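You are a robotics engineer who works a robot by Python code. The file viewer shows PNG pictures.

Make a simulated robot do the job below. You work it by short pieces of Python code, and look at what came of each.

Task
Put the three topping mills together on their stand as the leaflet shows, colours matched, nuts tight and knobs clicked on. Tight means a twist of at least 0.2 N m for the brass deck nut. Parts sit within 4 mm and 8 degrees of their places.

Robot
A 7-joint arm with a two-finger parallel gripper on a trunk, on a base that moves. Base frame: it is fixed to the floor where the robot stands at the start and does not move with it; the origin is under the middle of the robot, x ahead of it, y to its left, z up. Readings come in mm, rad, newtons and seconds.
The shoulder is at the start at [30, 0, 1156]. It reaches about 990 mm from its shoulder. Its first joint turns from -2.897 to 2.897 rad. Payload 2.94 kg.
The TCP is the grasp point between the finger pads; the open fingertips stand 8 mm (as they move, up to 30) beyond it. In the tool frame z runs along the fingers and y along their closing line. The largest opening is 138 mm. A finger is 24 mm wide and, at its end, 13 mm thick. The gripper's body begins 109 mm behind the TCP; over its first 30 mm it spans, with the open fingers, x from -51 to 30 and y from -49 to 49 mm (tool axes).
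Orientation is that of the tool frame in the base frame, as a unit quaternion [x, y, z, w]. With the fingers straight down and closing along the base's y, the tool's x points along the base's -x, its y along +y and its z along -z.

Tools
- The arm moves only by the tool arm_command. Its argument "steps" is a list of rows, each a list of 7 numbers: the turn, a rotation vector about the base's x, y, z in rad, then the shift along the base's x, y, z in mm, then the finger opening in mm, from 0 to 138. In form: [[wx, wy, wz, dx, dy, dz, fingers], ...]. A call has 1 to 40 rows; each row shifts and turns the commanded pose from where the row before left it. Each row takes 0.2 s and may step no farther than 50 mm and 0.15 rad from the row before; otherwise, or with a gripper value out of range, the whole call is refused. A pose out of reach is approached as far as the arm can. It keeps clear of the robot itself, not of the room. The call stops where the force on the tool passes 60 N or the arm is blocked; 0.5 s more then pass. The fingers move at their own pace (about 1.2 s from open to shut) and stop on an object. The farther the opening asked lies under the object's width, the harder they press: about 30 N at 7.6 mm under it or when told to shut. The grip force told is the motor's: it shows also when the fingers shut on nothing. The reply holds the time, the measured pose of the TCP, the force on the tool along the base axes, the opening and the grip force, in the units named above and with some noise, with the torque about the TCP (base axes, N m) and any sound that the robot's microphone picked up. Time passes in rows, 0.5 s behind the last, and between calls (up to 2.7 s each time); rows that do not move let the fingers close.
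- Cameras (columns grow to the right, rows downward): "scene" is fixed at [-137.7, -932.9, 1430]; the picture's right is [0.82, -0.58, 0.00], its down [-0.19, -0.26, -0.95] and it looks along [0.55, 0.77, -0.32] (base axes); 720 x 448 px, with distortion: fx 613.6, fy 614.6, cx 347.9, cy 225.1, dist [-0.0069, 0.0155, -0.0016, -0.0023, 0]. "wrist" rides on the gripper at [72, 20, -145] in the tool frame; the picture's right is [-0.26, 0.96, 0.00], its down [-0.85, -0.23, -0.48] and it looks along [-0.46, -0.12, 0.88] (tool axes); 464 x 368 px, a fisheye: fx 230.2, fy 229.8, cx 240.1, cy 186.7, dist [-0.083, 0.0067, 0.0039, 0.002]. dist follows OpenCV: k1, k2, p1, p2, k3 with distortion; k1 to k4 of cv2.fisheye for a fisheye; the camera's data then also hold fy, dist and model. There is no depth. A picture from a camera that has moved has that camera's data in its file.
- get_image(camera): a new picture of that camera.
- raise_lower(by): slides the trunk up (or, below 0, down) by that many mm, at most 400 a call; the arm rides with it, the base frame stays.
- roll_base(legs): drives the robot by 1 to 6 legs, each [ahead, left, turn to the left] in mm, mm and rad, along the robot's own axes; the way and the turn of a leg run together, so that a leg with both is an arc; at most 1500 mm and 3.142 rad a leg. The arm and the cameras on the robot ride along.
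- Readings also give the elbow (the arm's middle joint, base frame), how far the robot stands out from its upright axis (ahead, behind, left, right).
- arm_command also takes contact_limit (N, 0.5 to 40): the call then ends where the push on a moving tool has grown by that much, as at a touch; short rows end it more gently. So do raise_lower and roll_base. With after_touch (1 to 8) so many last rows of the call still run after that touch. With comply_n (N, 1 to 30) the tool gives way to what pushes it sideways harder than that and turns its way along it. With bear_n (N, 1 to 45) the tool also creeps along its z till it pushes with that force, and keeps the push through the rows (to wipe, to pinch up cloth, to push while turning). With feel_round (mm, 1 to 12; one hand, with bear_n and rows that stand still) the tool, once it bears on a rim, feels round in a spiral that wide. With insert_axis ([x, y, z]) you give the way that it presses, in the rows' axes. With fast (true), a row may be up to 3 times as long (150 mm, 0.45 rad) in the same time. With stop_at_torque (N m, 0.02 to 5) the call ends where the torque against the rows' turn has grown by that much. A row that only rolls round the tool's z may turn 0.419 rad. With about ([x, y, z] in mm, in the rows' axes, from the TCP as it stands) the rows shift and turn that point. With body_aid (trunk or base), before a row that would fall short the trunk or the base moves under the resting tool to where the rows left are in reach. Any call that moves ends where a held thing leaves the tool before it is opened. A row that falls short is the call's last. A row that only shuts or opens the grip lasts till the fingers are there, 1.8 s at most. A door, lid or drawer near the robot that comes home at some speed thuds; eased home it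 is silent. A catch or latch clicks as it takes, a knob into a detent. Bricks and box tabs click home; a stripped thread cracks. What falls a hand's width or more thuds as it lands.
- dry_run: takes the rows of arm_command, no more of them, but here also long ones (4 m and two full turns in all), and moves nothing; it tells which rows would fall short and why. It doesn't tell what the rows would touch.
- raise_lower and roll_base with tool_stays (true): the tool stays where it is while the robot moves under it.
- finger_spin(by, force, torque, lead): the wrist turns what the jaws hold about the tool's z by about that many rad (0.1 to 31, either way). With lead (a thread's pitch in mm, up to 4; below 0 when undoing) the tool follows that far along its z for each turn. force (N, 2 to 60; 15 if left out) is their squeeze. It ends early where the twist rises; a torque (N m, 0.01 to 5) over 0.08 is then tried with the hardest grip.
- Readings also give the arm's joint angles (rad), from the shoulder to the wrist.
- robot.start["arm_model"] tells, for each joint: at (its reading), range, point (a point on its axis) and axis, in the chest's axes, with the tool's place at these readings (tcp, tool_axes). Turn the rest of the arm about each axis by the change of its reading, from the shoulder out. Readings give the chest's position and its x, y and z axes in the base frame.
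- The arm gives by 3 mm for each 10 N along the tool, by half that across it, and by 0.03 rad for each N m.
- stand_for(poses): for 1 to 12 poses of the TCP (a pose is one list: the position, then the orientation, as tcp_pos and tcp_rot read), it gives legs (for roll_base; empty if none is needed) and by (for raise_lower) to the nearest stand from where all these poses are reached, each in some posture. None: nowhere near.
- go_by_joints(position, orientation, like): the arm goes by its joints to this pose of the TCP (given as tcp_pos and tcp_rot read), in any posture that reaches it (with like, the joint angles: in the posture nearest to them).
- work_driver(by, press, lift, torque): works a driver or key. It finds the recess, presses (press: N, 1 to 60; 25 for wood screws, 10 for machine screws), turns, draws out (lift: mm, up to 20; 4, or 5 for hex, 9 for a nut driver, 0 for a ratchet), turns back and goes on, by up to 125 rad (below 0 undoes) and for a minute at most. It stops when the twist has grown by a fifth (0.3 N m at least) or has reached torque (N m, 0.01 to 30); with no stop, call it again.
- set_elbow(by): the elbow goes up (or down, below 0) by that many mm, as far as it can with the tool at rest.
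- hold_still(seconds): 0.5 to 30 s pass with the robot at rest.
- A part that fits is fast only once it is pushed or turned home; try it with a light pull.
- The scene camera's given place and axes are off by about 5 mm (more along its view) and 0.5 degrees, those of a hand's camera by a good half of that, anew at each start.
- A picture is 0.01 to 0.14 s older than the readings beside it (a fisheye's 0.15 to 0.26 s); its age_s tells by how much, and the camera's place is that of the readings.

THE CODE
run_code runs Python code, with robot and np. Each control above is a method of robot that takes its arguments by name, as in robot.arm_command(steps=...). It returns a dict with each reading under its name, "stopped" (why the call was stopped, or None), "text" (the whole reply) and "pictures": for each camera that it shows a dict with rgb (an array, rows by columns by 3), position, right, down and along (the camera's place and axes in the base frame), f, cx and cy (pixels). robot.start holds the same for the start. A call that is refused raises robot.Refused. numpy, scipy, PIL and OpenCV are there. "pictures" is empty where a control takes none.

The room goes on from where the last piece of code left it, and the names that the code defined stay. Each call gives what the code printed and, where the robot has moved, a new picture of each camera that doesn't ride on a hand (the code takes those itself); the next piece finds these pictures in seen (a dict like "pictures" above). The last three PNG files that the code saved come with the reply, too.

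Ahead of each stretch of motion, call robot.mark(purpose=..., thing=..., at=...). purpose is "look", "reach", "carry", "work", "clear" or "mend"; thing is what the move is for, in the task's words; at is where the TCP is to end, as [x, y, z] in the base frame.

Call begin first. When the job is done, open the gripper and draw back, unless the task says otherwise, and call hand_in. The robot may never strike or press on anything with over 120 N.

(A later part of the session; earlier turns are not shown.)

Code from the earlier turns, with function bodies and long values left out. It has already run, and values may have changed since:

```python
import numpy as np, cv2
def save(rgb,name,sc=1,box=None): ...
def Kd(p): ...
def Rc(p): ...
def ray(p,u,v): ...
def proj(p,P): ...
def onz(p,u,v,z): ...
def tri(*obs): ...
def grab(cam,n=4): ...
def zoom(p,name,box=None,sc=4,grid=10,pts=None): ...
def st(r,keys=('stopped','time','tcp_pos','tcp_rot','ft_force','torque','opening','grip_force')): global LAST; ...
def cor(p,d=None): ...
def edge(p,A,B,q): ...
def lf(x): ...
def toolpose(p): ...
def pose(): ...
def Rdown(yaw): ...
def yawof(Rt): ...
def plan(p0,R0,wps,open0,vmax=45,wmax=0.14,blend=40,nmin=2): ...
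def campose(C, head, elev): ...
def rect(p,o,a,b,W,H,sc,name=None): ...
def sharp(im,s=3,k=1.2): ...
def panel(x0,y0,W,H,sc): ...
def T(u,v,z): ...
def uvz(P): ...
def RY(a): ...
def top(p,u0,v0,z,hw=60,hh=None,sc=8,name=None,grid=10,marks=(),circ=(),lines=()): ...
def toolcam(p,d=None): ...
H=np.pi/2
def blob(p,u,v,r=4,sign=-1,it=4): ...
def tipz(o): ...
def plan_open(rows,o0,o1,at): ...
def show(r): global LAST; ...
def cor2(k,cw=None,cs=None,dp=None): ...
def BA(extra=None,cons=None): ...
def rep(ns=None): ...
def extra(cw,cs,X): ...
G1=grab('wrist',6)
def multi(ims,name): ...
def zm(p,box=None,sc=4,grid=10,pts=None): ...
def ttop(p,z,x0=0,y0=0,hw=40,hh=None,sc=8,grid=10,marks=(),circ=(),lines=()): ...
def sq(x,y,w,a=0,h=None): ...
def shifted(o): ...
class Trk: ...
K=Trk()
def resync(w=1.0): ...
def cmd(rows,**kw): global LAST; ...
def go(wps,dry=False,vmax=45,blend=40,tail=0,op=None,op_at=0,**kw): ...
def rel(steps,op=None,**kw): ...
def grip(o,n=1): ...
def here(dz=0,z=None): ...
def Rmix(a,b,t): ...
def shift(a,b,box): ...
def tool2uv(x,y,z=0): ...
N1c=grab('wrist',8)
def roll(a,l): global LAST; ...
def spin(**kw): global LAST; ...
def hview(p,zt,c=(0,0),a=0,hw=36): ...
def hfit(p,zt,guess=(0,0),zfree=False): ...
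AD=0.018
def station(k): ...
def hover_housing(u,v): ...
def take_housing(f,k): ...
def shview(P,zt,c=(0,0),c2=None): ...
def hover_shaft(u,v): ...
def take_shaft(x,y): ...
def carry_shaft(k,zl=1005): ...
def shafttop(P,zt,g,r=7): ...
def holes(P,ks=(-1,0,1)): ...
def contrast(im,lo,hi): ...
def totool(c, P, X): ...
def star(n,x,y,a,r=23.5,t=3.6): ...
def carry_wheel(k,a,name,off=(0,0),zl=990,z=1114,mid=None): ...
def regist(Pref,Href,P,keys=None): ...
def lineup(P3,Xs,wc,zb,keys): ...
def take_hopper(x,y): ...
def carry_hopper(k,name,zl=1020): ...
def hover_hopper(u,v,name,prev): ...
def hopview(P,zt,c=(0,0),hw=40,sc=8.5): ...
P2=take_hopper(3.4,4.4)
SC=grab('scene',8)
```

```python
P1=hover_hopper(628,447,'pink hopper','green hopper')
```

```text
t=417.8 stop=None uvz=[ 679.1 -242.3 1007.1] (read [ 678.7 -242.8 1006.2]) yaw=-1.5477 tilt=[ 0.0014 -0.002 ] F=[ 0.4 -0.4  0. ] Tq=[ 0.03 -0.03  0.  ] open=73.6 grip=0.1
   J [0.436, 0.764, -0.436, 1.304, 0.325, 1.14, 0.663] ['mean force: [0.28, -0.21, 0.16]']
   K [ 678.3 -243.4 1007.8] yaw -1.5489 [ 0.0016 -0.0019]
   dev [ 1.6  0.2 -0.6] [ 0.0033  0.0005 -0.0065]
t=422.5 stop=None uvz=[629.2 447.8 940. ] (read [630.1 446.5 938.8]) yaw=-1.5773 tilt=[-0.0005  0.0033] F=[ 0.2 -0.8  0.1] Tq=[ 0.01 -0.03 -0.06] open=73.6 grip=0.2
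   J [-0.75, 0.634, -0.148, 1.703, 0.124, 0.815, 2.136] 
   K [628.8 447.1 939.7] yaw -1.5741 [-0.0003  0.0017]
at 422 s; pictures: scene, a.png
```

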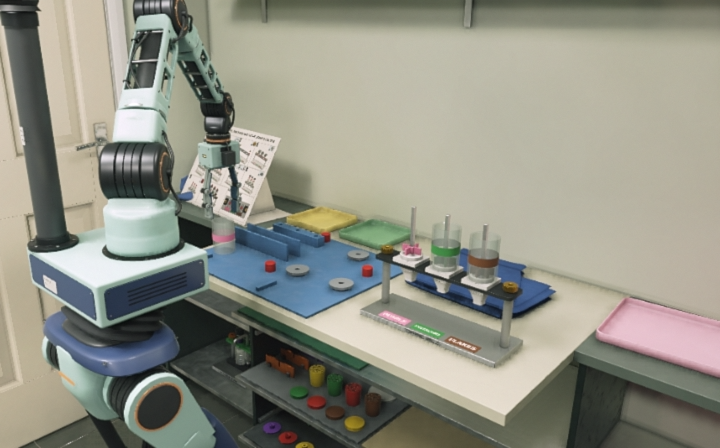

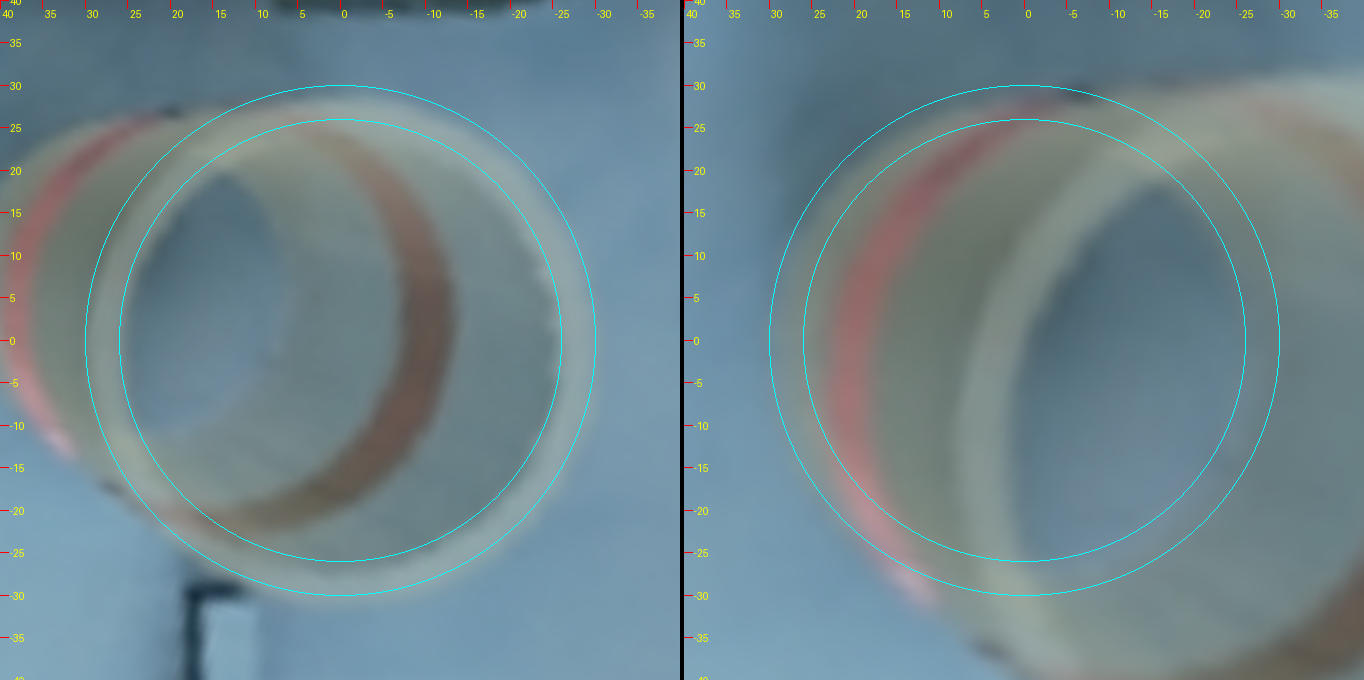

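```python
P2=take_hopper(-0.3,-1.5); assert 57<LAST['opening']<61
multi(hopview(P2,-23.5),'c.png')
P3,SC=carry_hopper(1,'pink hopper',zl=990)
```

```text
dev [ 0.4  0.5 -1.1] [ 0.0009  0.0011 -0.0041]
t=424.0 stop=None uvz=[627.1 448.1 873.6] (read [628.2 446.4 874.1]) yaw=-1.5782 tilt=[-0.0014  0.0026] F=[-0.7 -0.3  0.5] Tq=[ 0.02 -0.01  0.04] open=73.6 grip=0.1
   J [-0.74, 0.75, -0.133, 1.721, 0.148, 0.681, 2.119] 
   K [627.4 446.9 874.6] yaw -1.5754 [-0.0006  0.002 ]
t=425.1 stop=None uvz=[627.  448.1 873.7] (read [628.2 446.4 874.1]) yaw=-1.5781 tilt=[-0.0011  0.0028] F=[-0.  -1.  -0.4] Tq=[0.   0.02 0.04] open=58.7 grip=17.8
   J [-0.74, 0.75, -0.133, 1.721, 0.148, 0.679, 2.119] ['mean force: [0.01, -0.07, -0.03]']
   K [627.4 446.9 874.6] yaw -1.5754 [-0.0006  0.002 ]
   dev [-0.9 -0.5 -0. ] [-0.0015  0.0014  0.0028]
t=429.8 stop=None uvz=[ 676.3 -158.2 1043.1] (read [ 678.  -160.  1042.8]) yaw=-1.5500 tilt=[-0.0014 -0.0015] F=[ 0.1 -0.3  0.2] Tq=[-0.02 -0.03  0.02] open=58.7 grip=17.9
   J [0.269, 0.59, -0.454, 1.499, 0.272, 1.115, 0.789] 
   K [ 677.8 -158.7 1043. ] yaw -1.5521 [-0.0004 -0.0004]
at 430 s; pictures: scene, c.png, a.png, b.png
```

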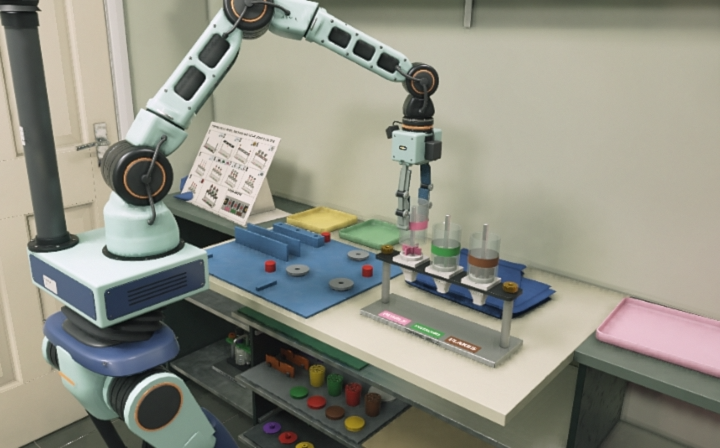

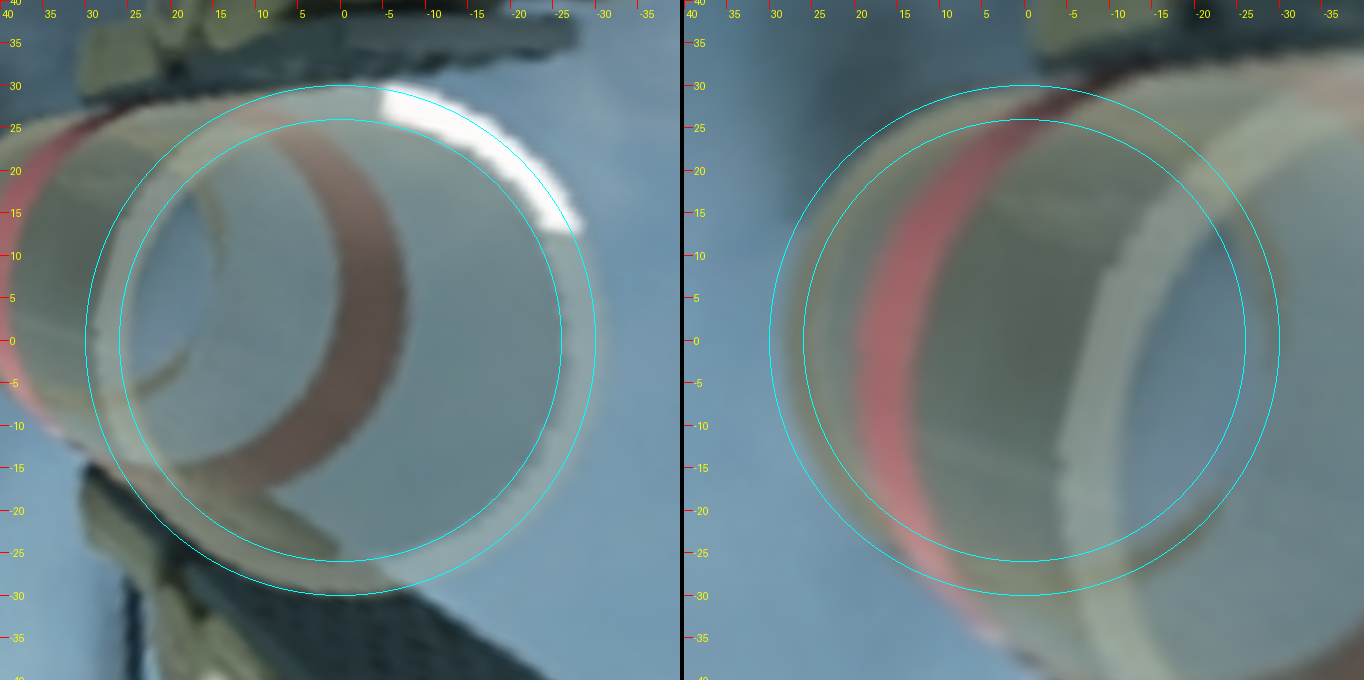

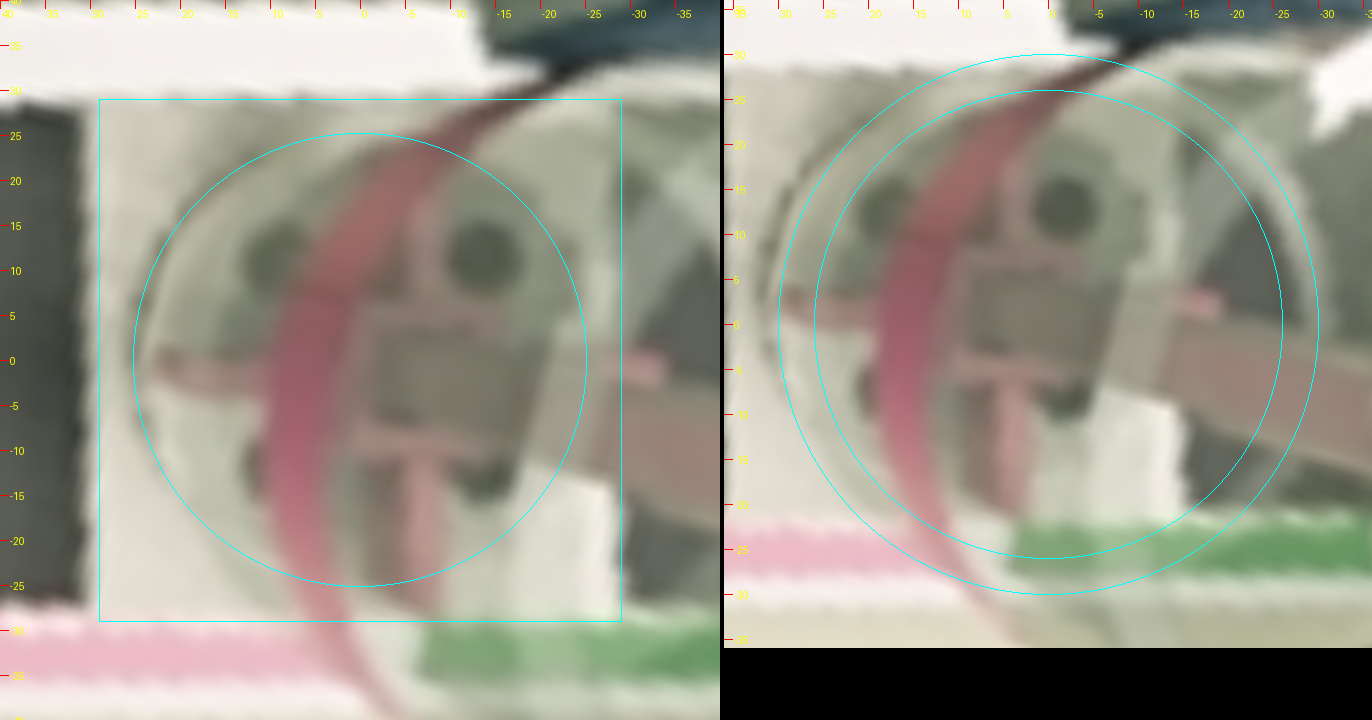

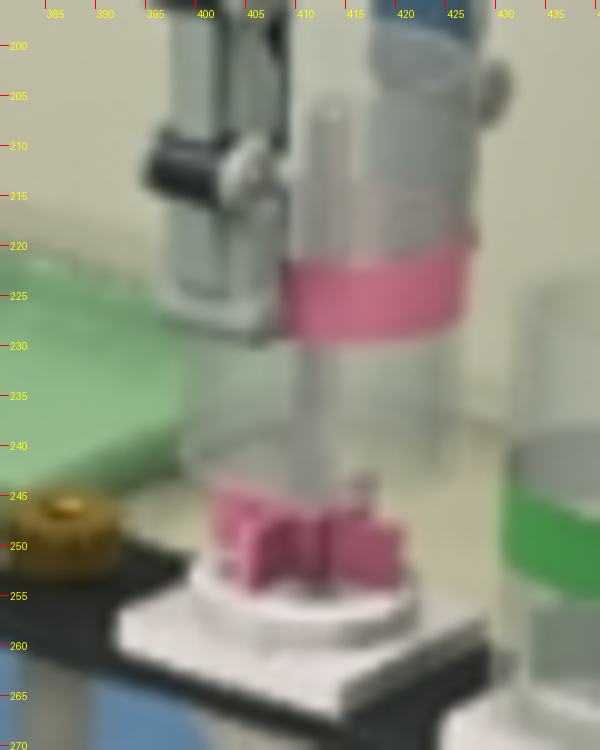

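```python
rel([(-0.2,1.3,-6),(0,0,-6),(0,0,-6),(0,0,-4)]+[(0,0,-3)]*3+[(0,0,-2)]*5,contact_limit=5)
SC=grab('scene',12); zm(SC,(380,195,510,300),7,5).save('b.png')
c=cor(SC)
multi([zm(SC,(322,270,360,296),18,2,pts=proj(c,[T(671.9,40.7,819.2)]+[T(671.9-30*.7,40.7-30*.71,z) for z in (819,814,809,804)])),zm(SC,(356,258,382,282),18,2,pts=proj(c,[T(774.8-14.5*.7,45.1-14.5*.71,z) for z in (830,805)]))],'a.png')
multi([top(G1,657.9,181.2,819.2,40,40,8,grid=5,circ=[(657.9,181.2,30),(657.9,181.2,6.5)]),top(N1c,657.9,181.2,819.2,40,40,8,grid=5,circ=[(657.9,181.2,30),(657.9,181.2,6.5)])],'c.png')
```

```text
t=432.9 stop=stopped in row 12: the force on the tool changed by as much as was asked; the commanded pose now lies on the row's line, as far along as the tool got uvz=[ 678.1 -156.3 1007.2] (read [ 677.6 -157.6 1007.1]) yaw=-1.5481 tilt=[-0.0013 -0.0001] F=[0.  0.  0.9] Tq=[-0.02  0.   -0.01] open=58.7 grip=17.8
   J [0.274, 0.63, -0.438, 1.543, 0.291, 1.033, 0.775] ["stopped in row 12: the force on the tool changed by as much as was asked; the commanded pose now lies on the row's line, as far along as the tool got"]
   K [ 677.9 -156.9 1007.2] yaw -1.5481 [-0.0013 -0.0001]
at 433 s; pictures: scene, b.png, a.png, c.png
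```

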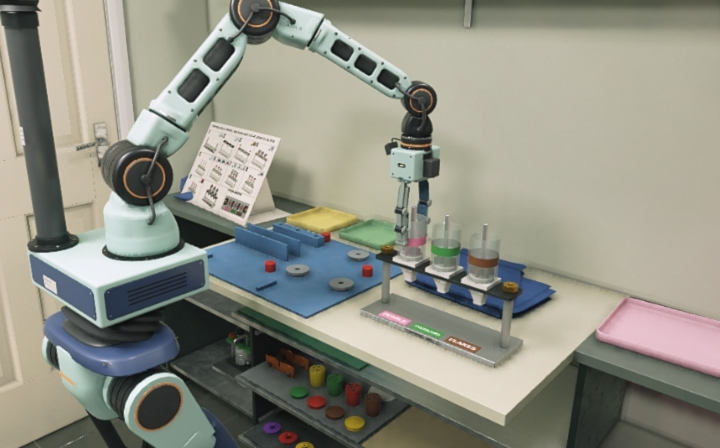

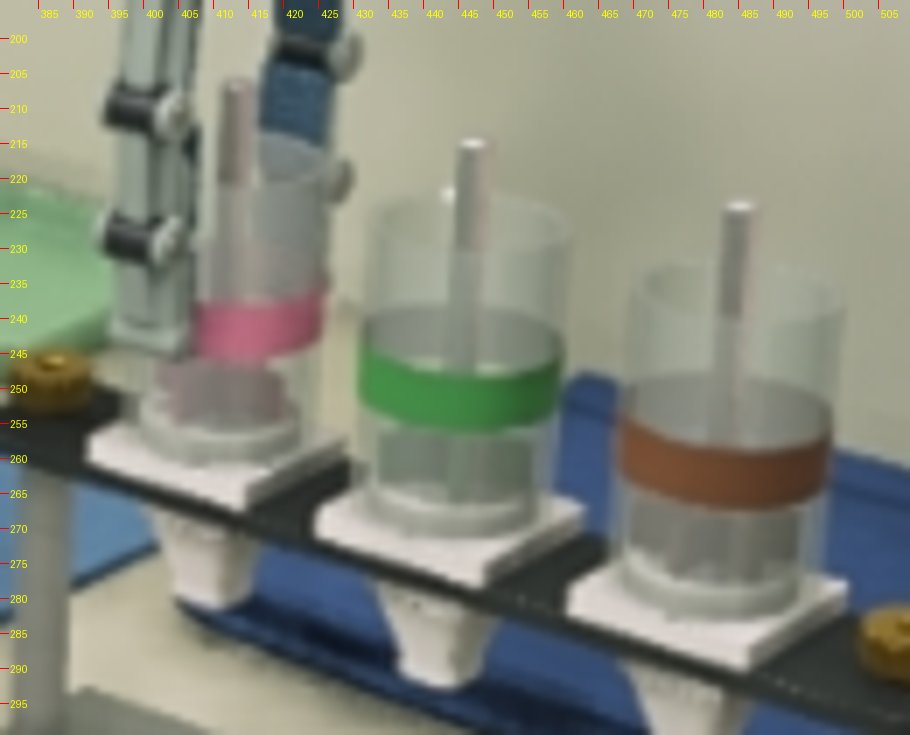

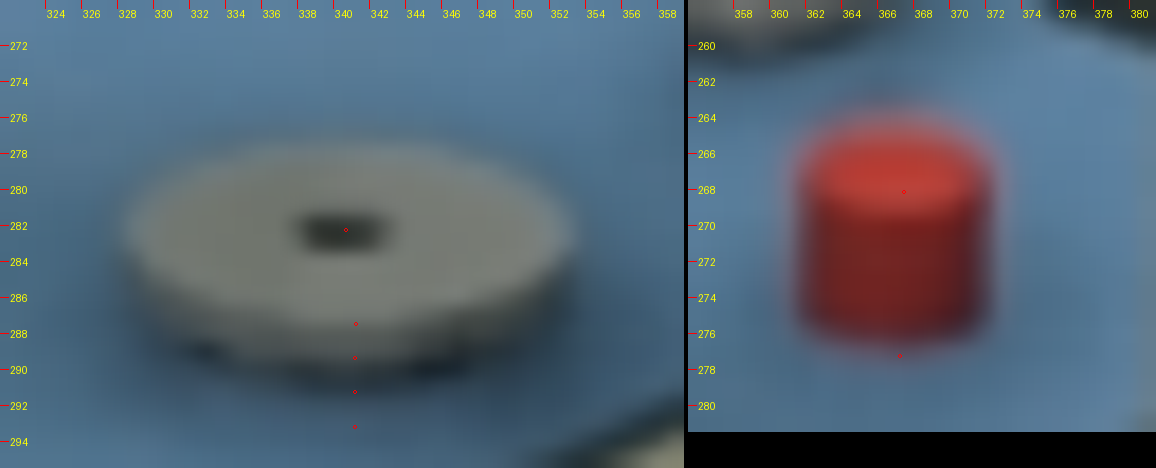

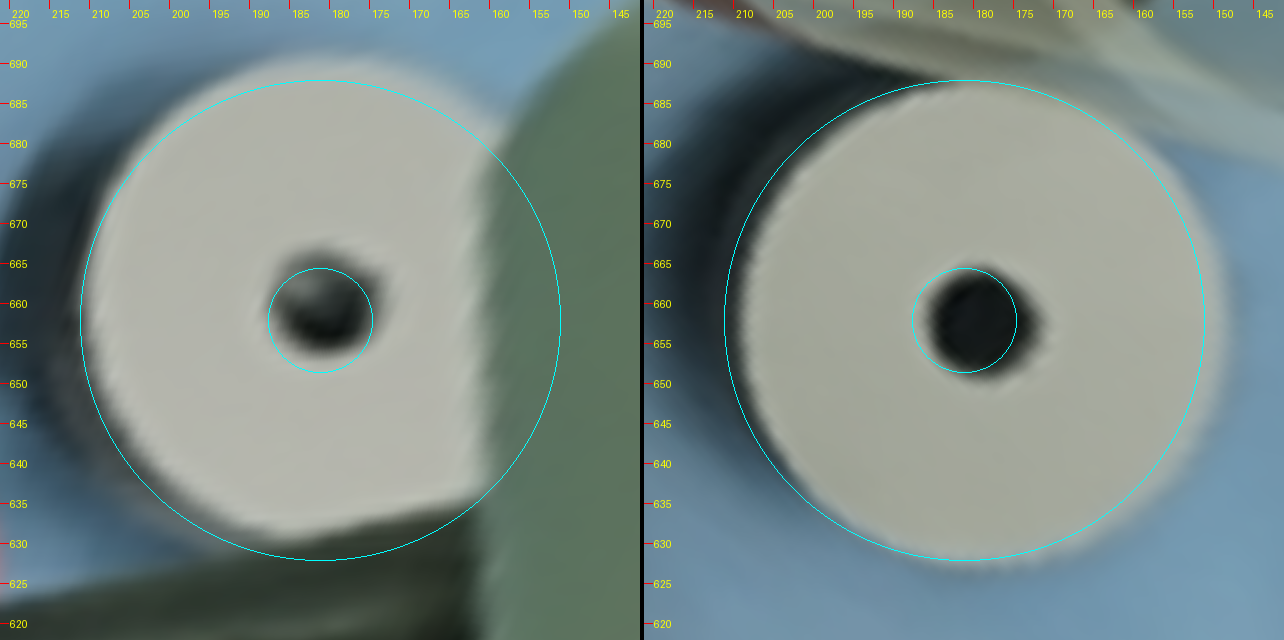

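```python
def lidfit(P,zt,g=(0,0)):
    """outer far/side edge of the lid's top face by radial gradients"""
    c=toolcam(P); gi=cv2.GaussianBlur(P['rgb'].astype(np.float32),(0,0),0.5)
    uv=proj(c,[g[0],g[1],zt])[0]; rr=np.linalg.norm(proj(c,[g[0],g[1]+10.5,zt])[0]-uv); b=blob(P,*uv,rr,it=8)
    return onz(c,*b,zt)[:2].round(2)
def hover_lid(u,v,prev,op=74):
    robot.mark(purpose='clear',thing=prev,at=here(z=1100).tolist())
    grip(74)
    robot.mark(purpose='reach',thing='lid',at=T(u,v,842).tolist())
    u0,v0,_=uvz(K.p); e=np.array([u,v]); d=e-np.array([u0,v0]); L=np.linalg.norm(d); d/=L
    m=np.array([u0,v0])+d*max((-90-v0)/d[1],0.45*L)
    go([(here(z=1108),),(T(*m,1098),RY(-H)),(T(*(e-d*8),940),),(T(u,v,876),)],blend=22)
    P=grab('wrist',8); zt=K.p[2]-820; f=lidfit(P,zt); print('lid',f)
    ttop(P,zt,0,0,38,38,9,5,circ=[(*f,30),(*f,6.8)]).save('a.png'); return P,f
P1,f=hover_lid(671.9,40.7,'pink hopper')
```

```text
t=433.5 stop=None uvz=[ 678.2 -156.3 1007.1] (read [ 677.6 -157.6 1007. ]) yaw=-1.5481 tilt=[-0.0017 -0.    ] F=[0.8 0.1 0.3] Tq=[-0.01  0.02  0.  ] open=74.5 grip=0.0
   J [0.274, 0.63, -0.438, 1.543, 0.291, 1.033, 0.777] ['mean force: [0.07, 0.25, -0.09]']
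   K [ 677.9 -156.9 1007.2] yaw -1.5481 [-0.0013 -0.0001]
   dev [ 0.1  0.6 -2.2] [-0.0008  0.0033 -0.0069]
t=436.3 stop=None uvz=[672.2  41.6 872.8] (read [671.9  40.9 874.7]) yaw=-1.5777 tilt=[-0.0033 -0.0008] F=[-0.3 -0.3 -0.2] Tq=[ 0.05 -0.01  0.  ] open=74.5 grip=0.0
   J [-0.037, 0.675, -0.311, 1.922, 0.344, 0.599, 1.091] 
   K [672.   41.  874.9] yaw -1.5742 [-0.0017 -0.0004]
lid [0.77 0.29]
at 436 s; pictures: scene, a.png
```

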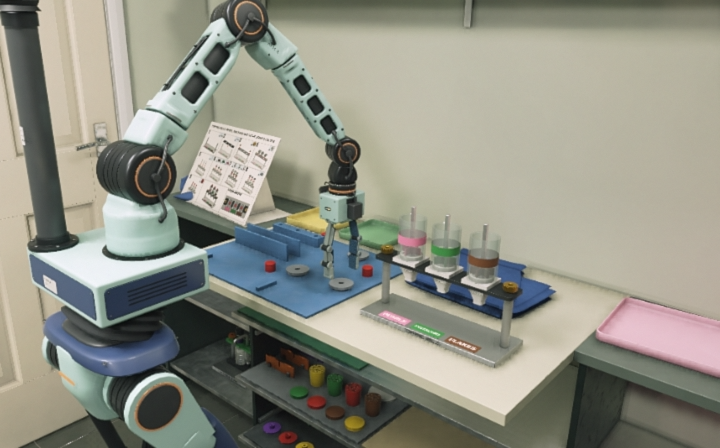

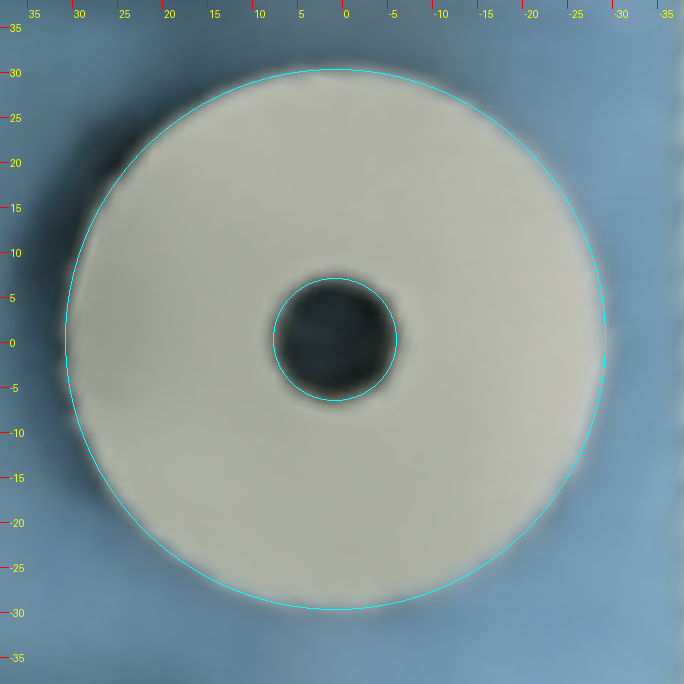

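```python
def take_lid(f):
    d=tool2uv(f[0],f[1]+0.2); dz=842-K.p[2]
    go([(K.p+T(d[0],d[1],-10),),(K.p+T(d[0],d[1],dz),)],vmax=15,blend=4)
    r=grip(50,2); assert 57<r['opening']<61.5
    P=grab('wrist',8); h=lidfit(P,22); print('in hand',h)
    return P,h
P2,h=take_lid(f)
SC=grab('scene',8)
multi([ttop(P2,22,0,0,38,38,9,5,circ=[(*h,30),(*h,6.8)]),zm(SC,(315,255,365,300),14,5)],'a.png')
```

```text
t=437.4 stop=None uvz=[671.8  41.6 843. ] (read [672.5  40.9 841.8]) yaw=-1.5744 tilt=[-0.0033  0.0001] F=[-0.   0.4  0.1] Tq=[ 0.03  0.   -0.01] open=74.5 grip=0.2
   J [-0.01, 0.742, -0.279, 1.916, 0.374, 0.534, 1.068] 
   K [672.4  41.8 842. ] yaw -1.5742 [-0.0017 -0.0004]
t=438.6 stop=None uvz=[670.5  40.9 842.1] (read [672.   41.2 842. ]) yaw=-1.5761 tilt=[-0.0006 -0.0005] F=[ 0.6  0.1 -0.2] Tq=[-0.01  0.02  0.  ] open=58.3 grip=28.9
   J [-0.01, 0.742, -0.279, 1.918, 0.374, 0.534, 1.068] ['mean force: [0.02, 0.09, -0.08]']
   K [672.4  41.8 842. ] yaw -1.5742 [-0.0017 -0.0004]
in hand [ 0.02 -0.01]
at 439 s; pictures: scene, a.png
```

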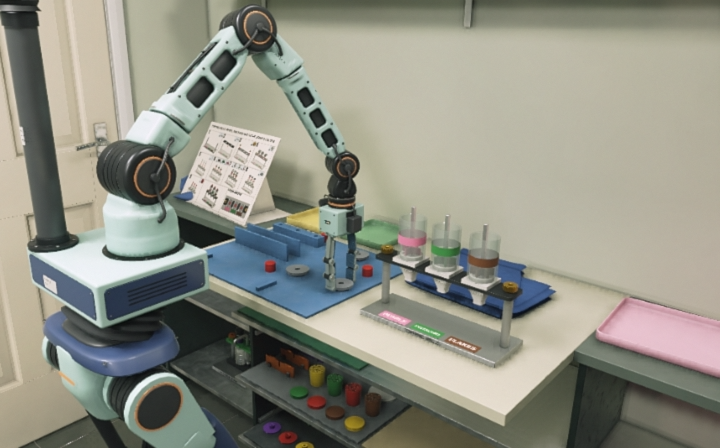

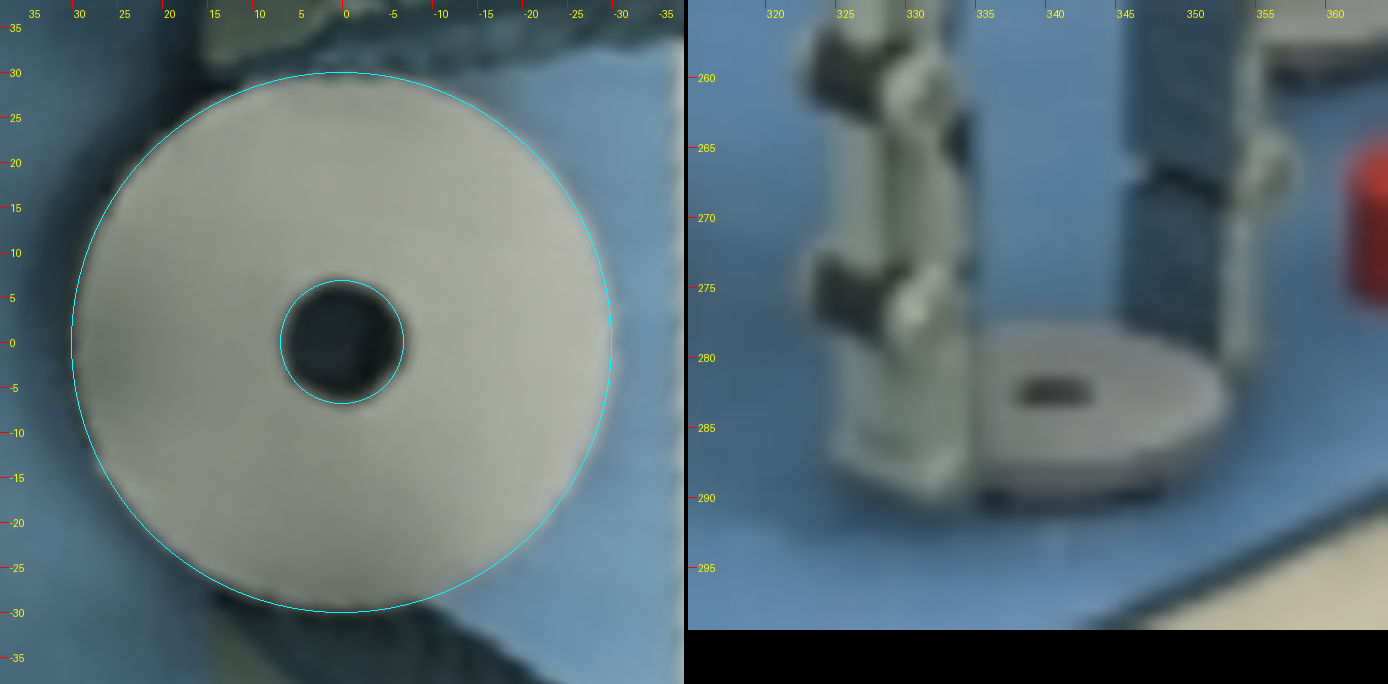

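```python
TOPS={1:(678.0,-158.4),0:(679.8,-243.4),-1:(681.1,-329.2)}
def carry_top(k,name,h,zh,zend,zl=1040,ztr=1118):
    s=np.array(TOPS[k]); robot.mark(purpose='carry',thing=name,at=T(*s,zend).tolist())
    e=s-uvz(RY(-H+AD)@np.array([h[0],h[1],0]))[:2]
    u0,v0,_=uvz(K.p); dirn=np.array([u0,v0])-np.array([s[0],-158]); L=np.linalg.norm(dirn); dirn/=L
    w=np.array([s[0],-158])+dirn*min(100,0.5*L)
    go([(here(z=zl),),(T(*w,ztr),RY(-H+AD)),(T(e[0],e[1]+12,ztr),),(T(*e,zh),)],blend=30,tail=1)
    return grab('wrist',10),grab('scene',10)
def lidview(P,SC,k,h):
    z=K.p[2]; ims=[ttop(P,z-1031.5,30,0,22,36,9,5,circ=[(h[0],h[1],30),(h[0],h[1],26)])]
    if k<1: ims.append(ttop(P,z-1054,85,0,12,12,20,2,lines=[sq(h[0]+85.3,h[1],8)]))
    else: ims.append(ttop(P,z-945.5,65,0,18,18,14,2,circ=[(h[0]+65,h[1],14),(h[0]+65,h[1],4.5)]))
    ims.append(ttop(P,z-1054,-8,0,12,12,20,2,lines=[sq(h[0],h[1],8)]))
    multi(ims,'a.png')
    q=proj(cor(SC),T(*TOPS[k],1054))[0]; multi([zm(SC,(q[0]-25,q[1]-25,q[0]+25,q[1]+25),13,2),ttop(P,22,0,0,38,38,8,5,circ=[(*h,30),(*h,6.8)])],'b.png')
P3,SC=carry_top(-1,'lid',h,1097,1060); lidview(P3,SC,-1,h)
```

```text
dev [-1.4  0.1  1. ] [-0.005   0.0002 -0.0046]
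t=442.2 stop=None uvz=[ 679.2 -329.2 1098.2] (read [ 680.2 -329.1 1097.8]) yaw=-1.5574 tilt=[-0.0002 -0.005 ] F=[ 0.2 -0.5  0.7] Tq=[0.02 0.02 0.  ] open=58.3 grip=29.3
   J [0.632, 0.92, -0.454, 0.744, 0.354, 1.529, 0.637] 
   K [ 680.6 -329.2 1097.3] yaw -1.5543 [-0.0001 -0.0017]
at 442 s; pictures: scene, a.png, b.png
```

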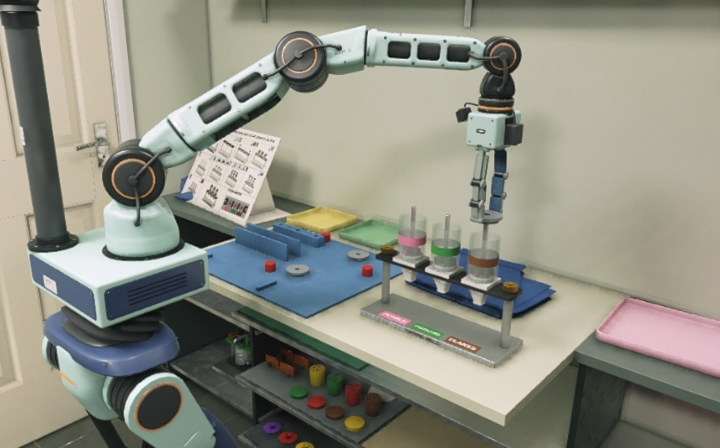

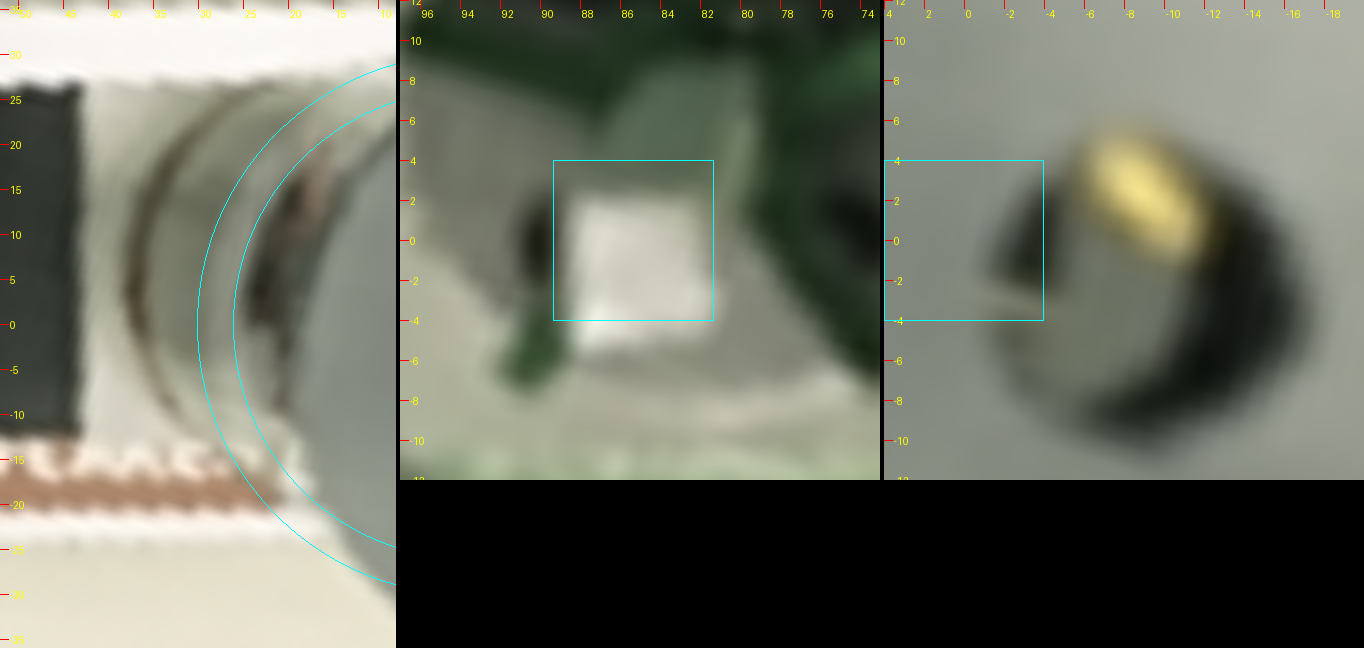

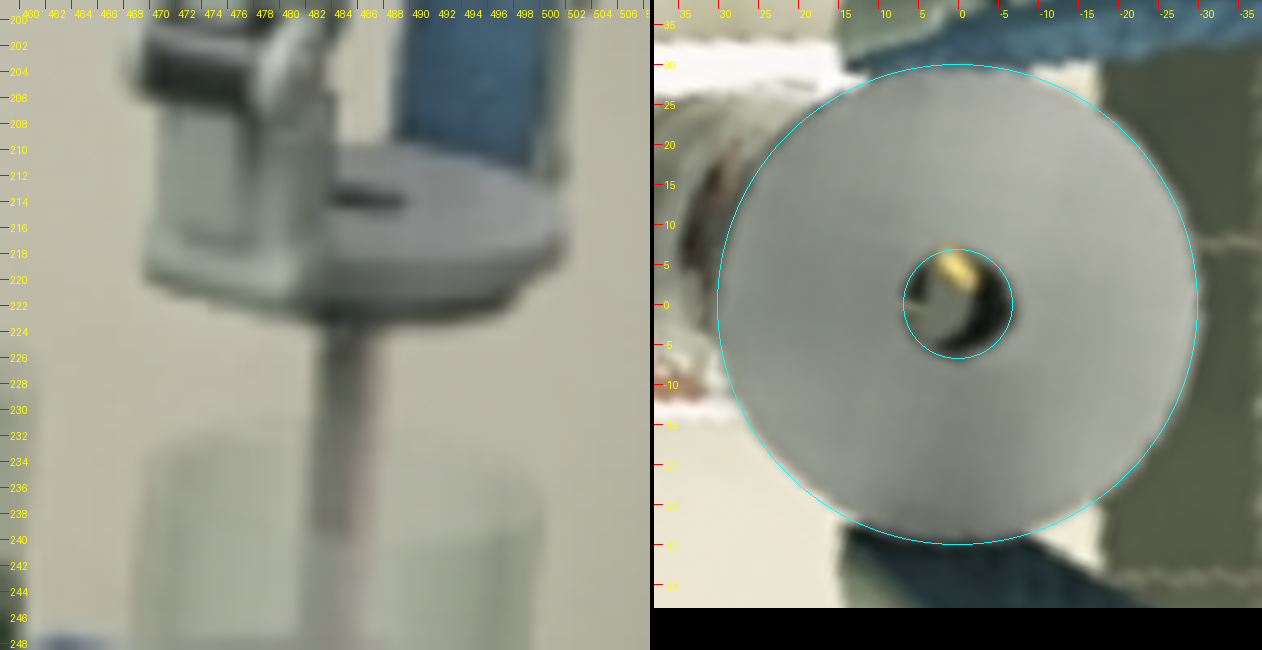

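```python
rel([(-0.1,-0.6,-3)]+[(0,0,-3)]*3+[(0,0,-5)]*3+[(0,0,-2.5)]*7,contact_limit=5)
SC=grab('scene',10); P4=grab('wrist',8)
multi([zm(SC,(458,205,512,260),12,2),ttop(P4,22,0,0,38,38,8,5,circ=[(*h,30),(*h,6.8)])],'b.png')
```

```text
t=445.6 stop=stopped in row 14: the force on the tool changed by as much as was asked; the commanded pose now lies on the row's line, as far along as the tool got uvz=[ 680.7 -330.  1061.1] (read [ 681.  -330.9 1059.2]) yaw=-1.5550 tilt=[ 0.0015 -0.006 ] F=[-0.3 -0.4  1.4] Tq=[ 0.01 -0.04  0.  ] open=58.3 grip=29.2
   J [0.618, 0.927, -0.447, 0.841, 0.354, 1.428, 0.621] ["stopped in row 14: the force on the tool changed by as much as was asked; the commanded pose now lies on the row's line, as far along as the tool got"]
   K [ 680.9 -330.5 1060.2] yaw -1.555 [ 0.0015 -0.006 ]
at 446 s; pictures: scene, b.png
```

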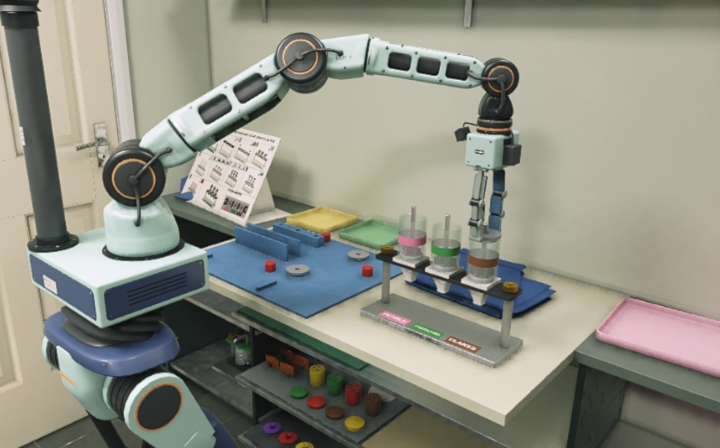

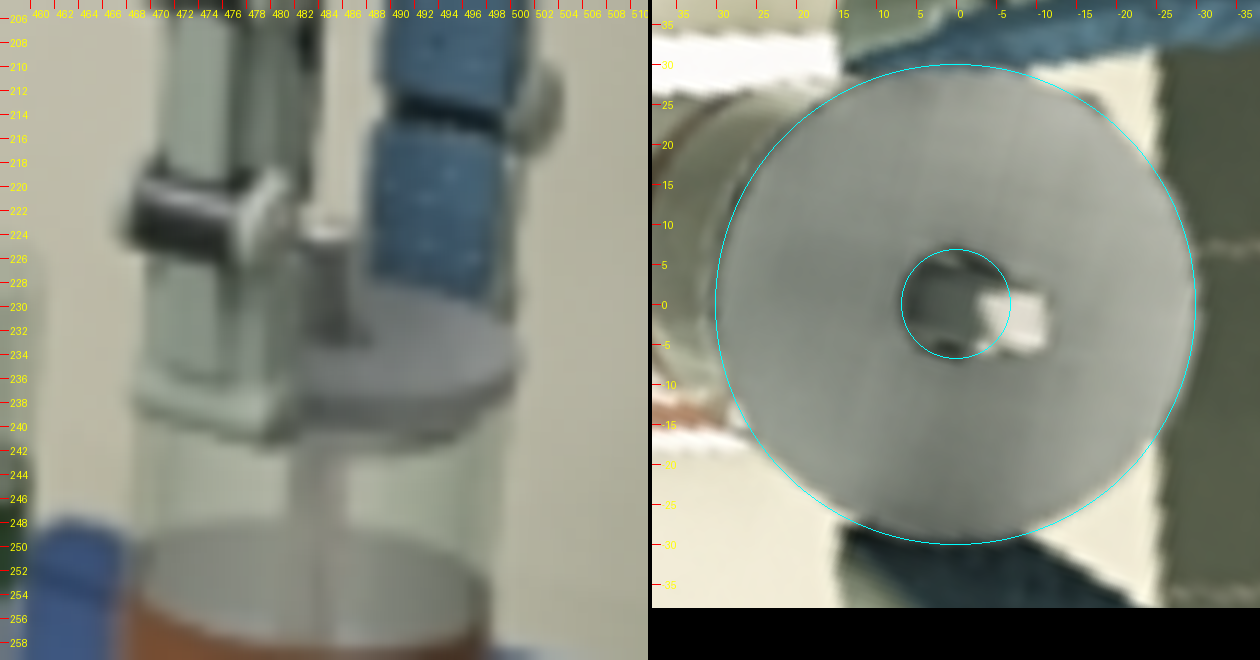

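```python
P1,f=hover_lid(657.9,181.2,'lid')
print(f)
```

```text
t=446.4 stop=None uvz=[ 680.6 -331.2 1060. ] (read [ 680.1 -331.1 1058.1]) yaw=-1.5591 tilt=[ 0.0003 -0.0058] F=[ 0.3  0.1 -0.4] Tq=[0.02 0.01 0.01] open=74.4 grip=0.1
   J [0.621, 0.93, -0.447, 0.838, 0.354, 1.429, 0.621] ['mean force: [0.3, 0.28, 0.59]']
   K [ 680.9 -330.5 1060.2] yaw -1.555 [ 0.0015 -0.006 ]
   dev [-1.1 -0.7 -1.2] [0.0038 0.0018 0.0037]
t=450.3 stop=None uvz=[656.7 181.3 875.3] (read [656.9 179.6 874.4]) yaw=-1.5671 tilt=[-0.0018  0.0038] F=[-0.4  0.1  0.5] Tq=[ 0.02 -0.02 -0.04] open=74.4 grip=0.0
   J [-0.314, 0.628, -0.265, 2.002, 0.307, 0.55, 1.414] 
   K [657.3 180.8 875.4] yaw -1.569 [-0.0009  0.0019]
lid [-0.15  1.77]
[-0.15  1.77]
at 450 s; pictures: scene, a.png
```

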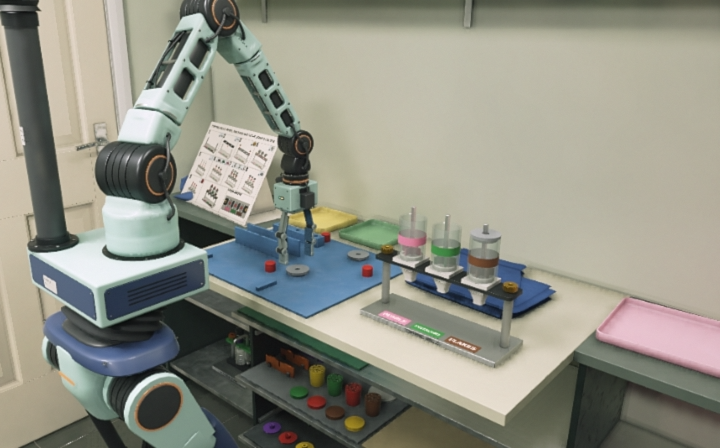

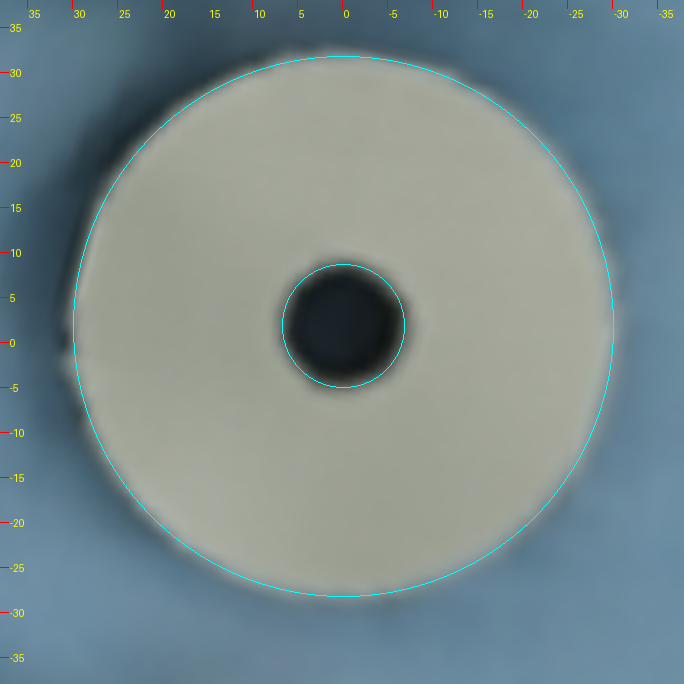

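```python
P2,h=take_lid(f)
print(h)
```

```text
t=451.4 stop=None uvz=[658.9 183.2 840.9] (read [658.7 181.5 841.7]) yaw=-1.5664 tilt=[-0.0007  0.0053] F=[ 0.1 -0.4  0.6] Tq=[ 0.    0.01 -0.01] open=74.4 grip=0.0
   J [-0.284, 0.709, -0.232, 1.986, 0.337, 0.483, 1.388] 
   K [659.3 180.7 842. ] yaw -1.569 [-0.0009  0.0019]
t=452.6 stop=None uvz=[659.  183.3 841.2] (read [658.8 181.5 842. ]) yaw=-1.5665 tilt=[-0.0001  0.0055] F=[-1.   1.  -0.1] Tq=[ 0.01 -0.   -0.01] open=59.4 grip=29.0
   J [-0.284, 0.709, -0.232, 1.986, 0.337, 0.483, 1.388] ['mean force: [0.03, 0.18, 0.1]']
   K [659.3 180.7 842. ] yaw -1.569 [-0.0009  0.0019]
in hand [-0.42 -0.21]
[-0.42 -0.21]
at 453 s; pictures: scene
```

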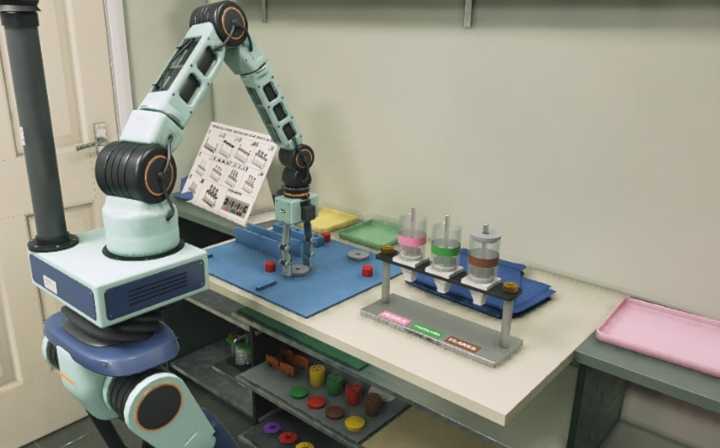

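```python
P3,SC=carry_top(0,'lid',h,1097,1060); lidview(P3,SC,0,h)
```

```text
dev [ 0.3 -0.3 -1. ] [ 0.002   0.0006 -0.0029]
t=456.5 stop=None uvz=[ 680.2 -243.3 1095.8] (read [ 680.3 -243.3 1096.3]) yaw=-1.5557 tilt=[-0.0006  0.002 ] F=[ 0.2 -0.2  0.1] Tq=[ 0.03 -0.01  0.  ] open=59.4 grip=29.5
   J [0.421, 0.703, -0.501, 1.159, 0.325, 1.356, 0.682] 
   K [ 680.1 -243.1 1096.7] yaw -1.5537 [-0.0002  0.0007]
at 456 s; pictures: scene, a.png, b.png
```

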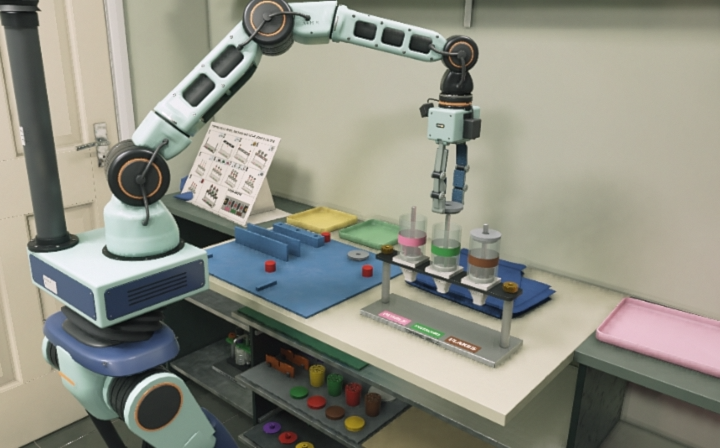

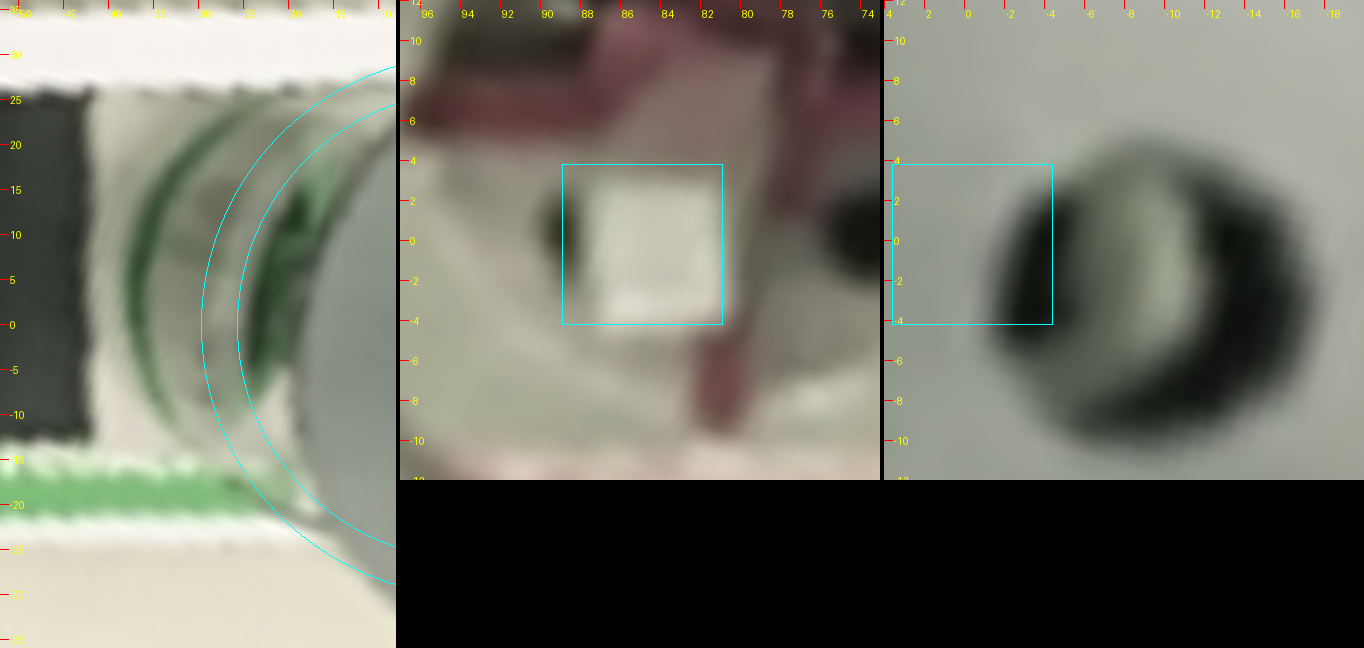

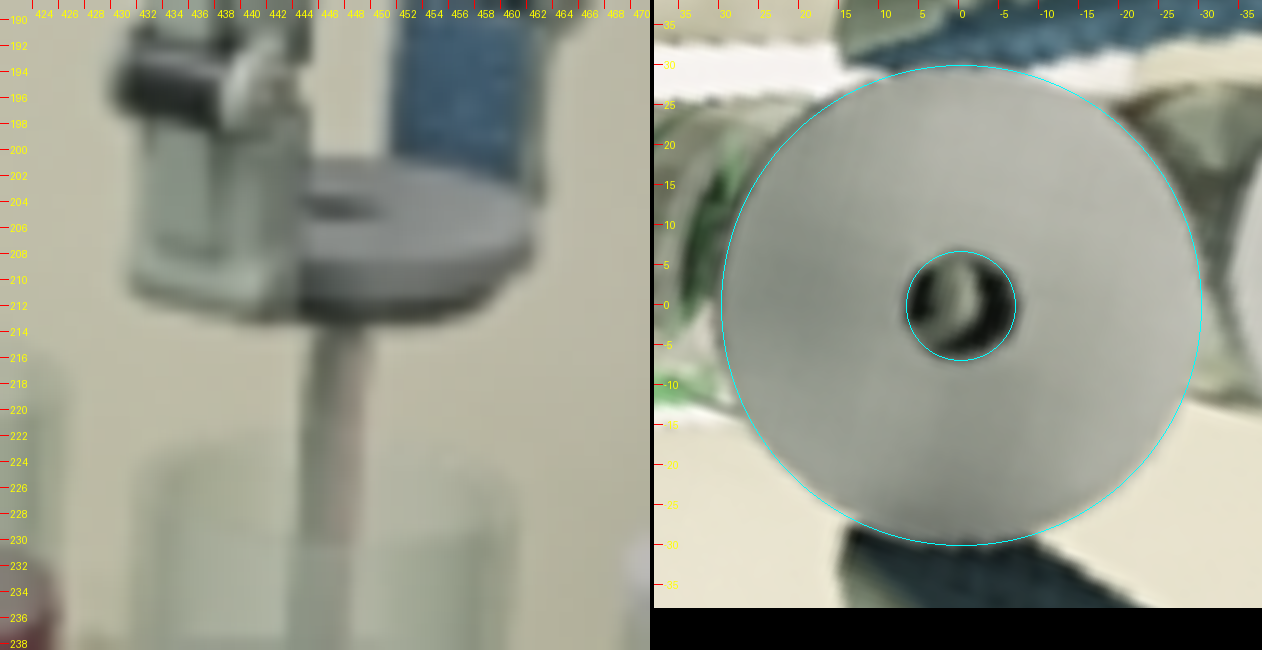

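```python
r=rel([(-0.4,-0.5,-3)]+[(0,0,-3)]*3+[(0,0,-5)]*3+[(0,0,-2.5)]*7,contact_limit=5)
S=grab('scene',2)
zm(S,(400,190,520,290),8,False,[]) if False else None
```

```text
t=459.7 stop=stopped in row 13: the force on the tool changed by as much as was asked; the commanded pose now lies on the row's line, as far along as the tool got uvz=[ 680.3 -242.7 1059.6] (read [ 679.1 -243.9 1060.1]) yaw=-1.5568 tilt=[-0.0003  0.0034] F=[-0.6  0.1  0. ] Tq=[0.03 0.01 0.03] open=59.4 grip=29.4
   J [0.419, 0.728, -0.489, 1.223, 0.335, 1.271, 0.67] ["stopped in row 13: the force on the tool changed by as much as was asked; the commanded pose now lies on the row's line, as far along as the tool got"]
   K [ 679.7 -243.3 1059.8] yaw -1.5568 [-0.0003  0.0034]
at 460 s; pictures: scene
```

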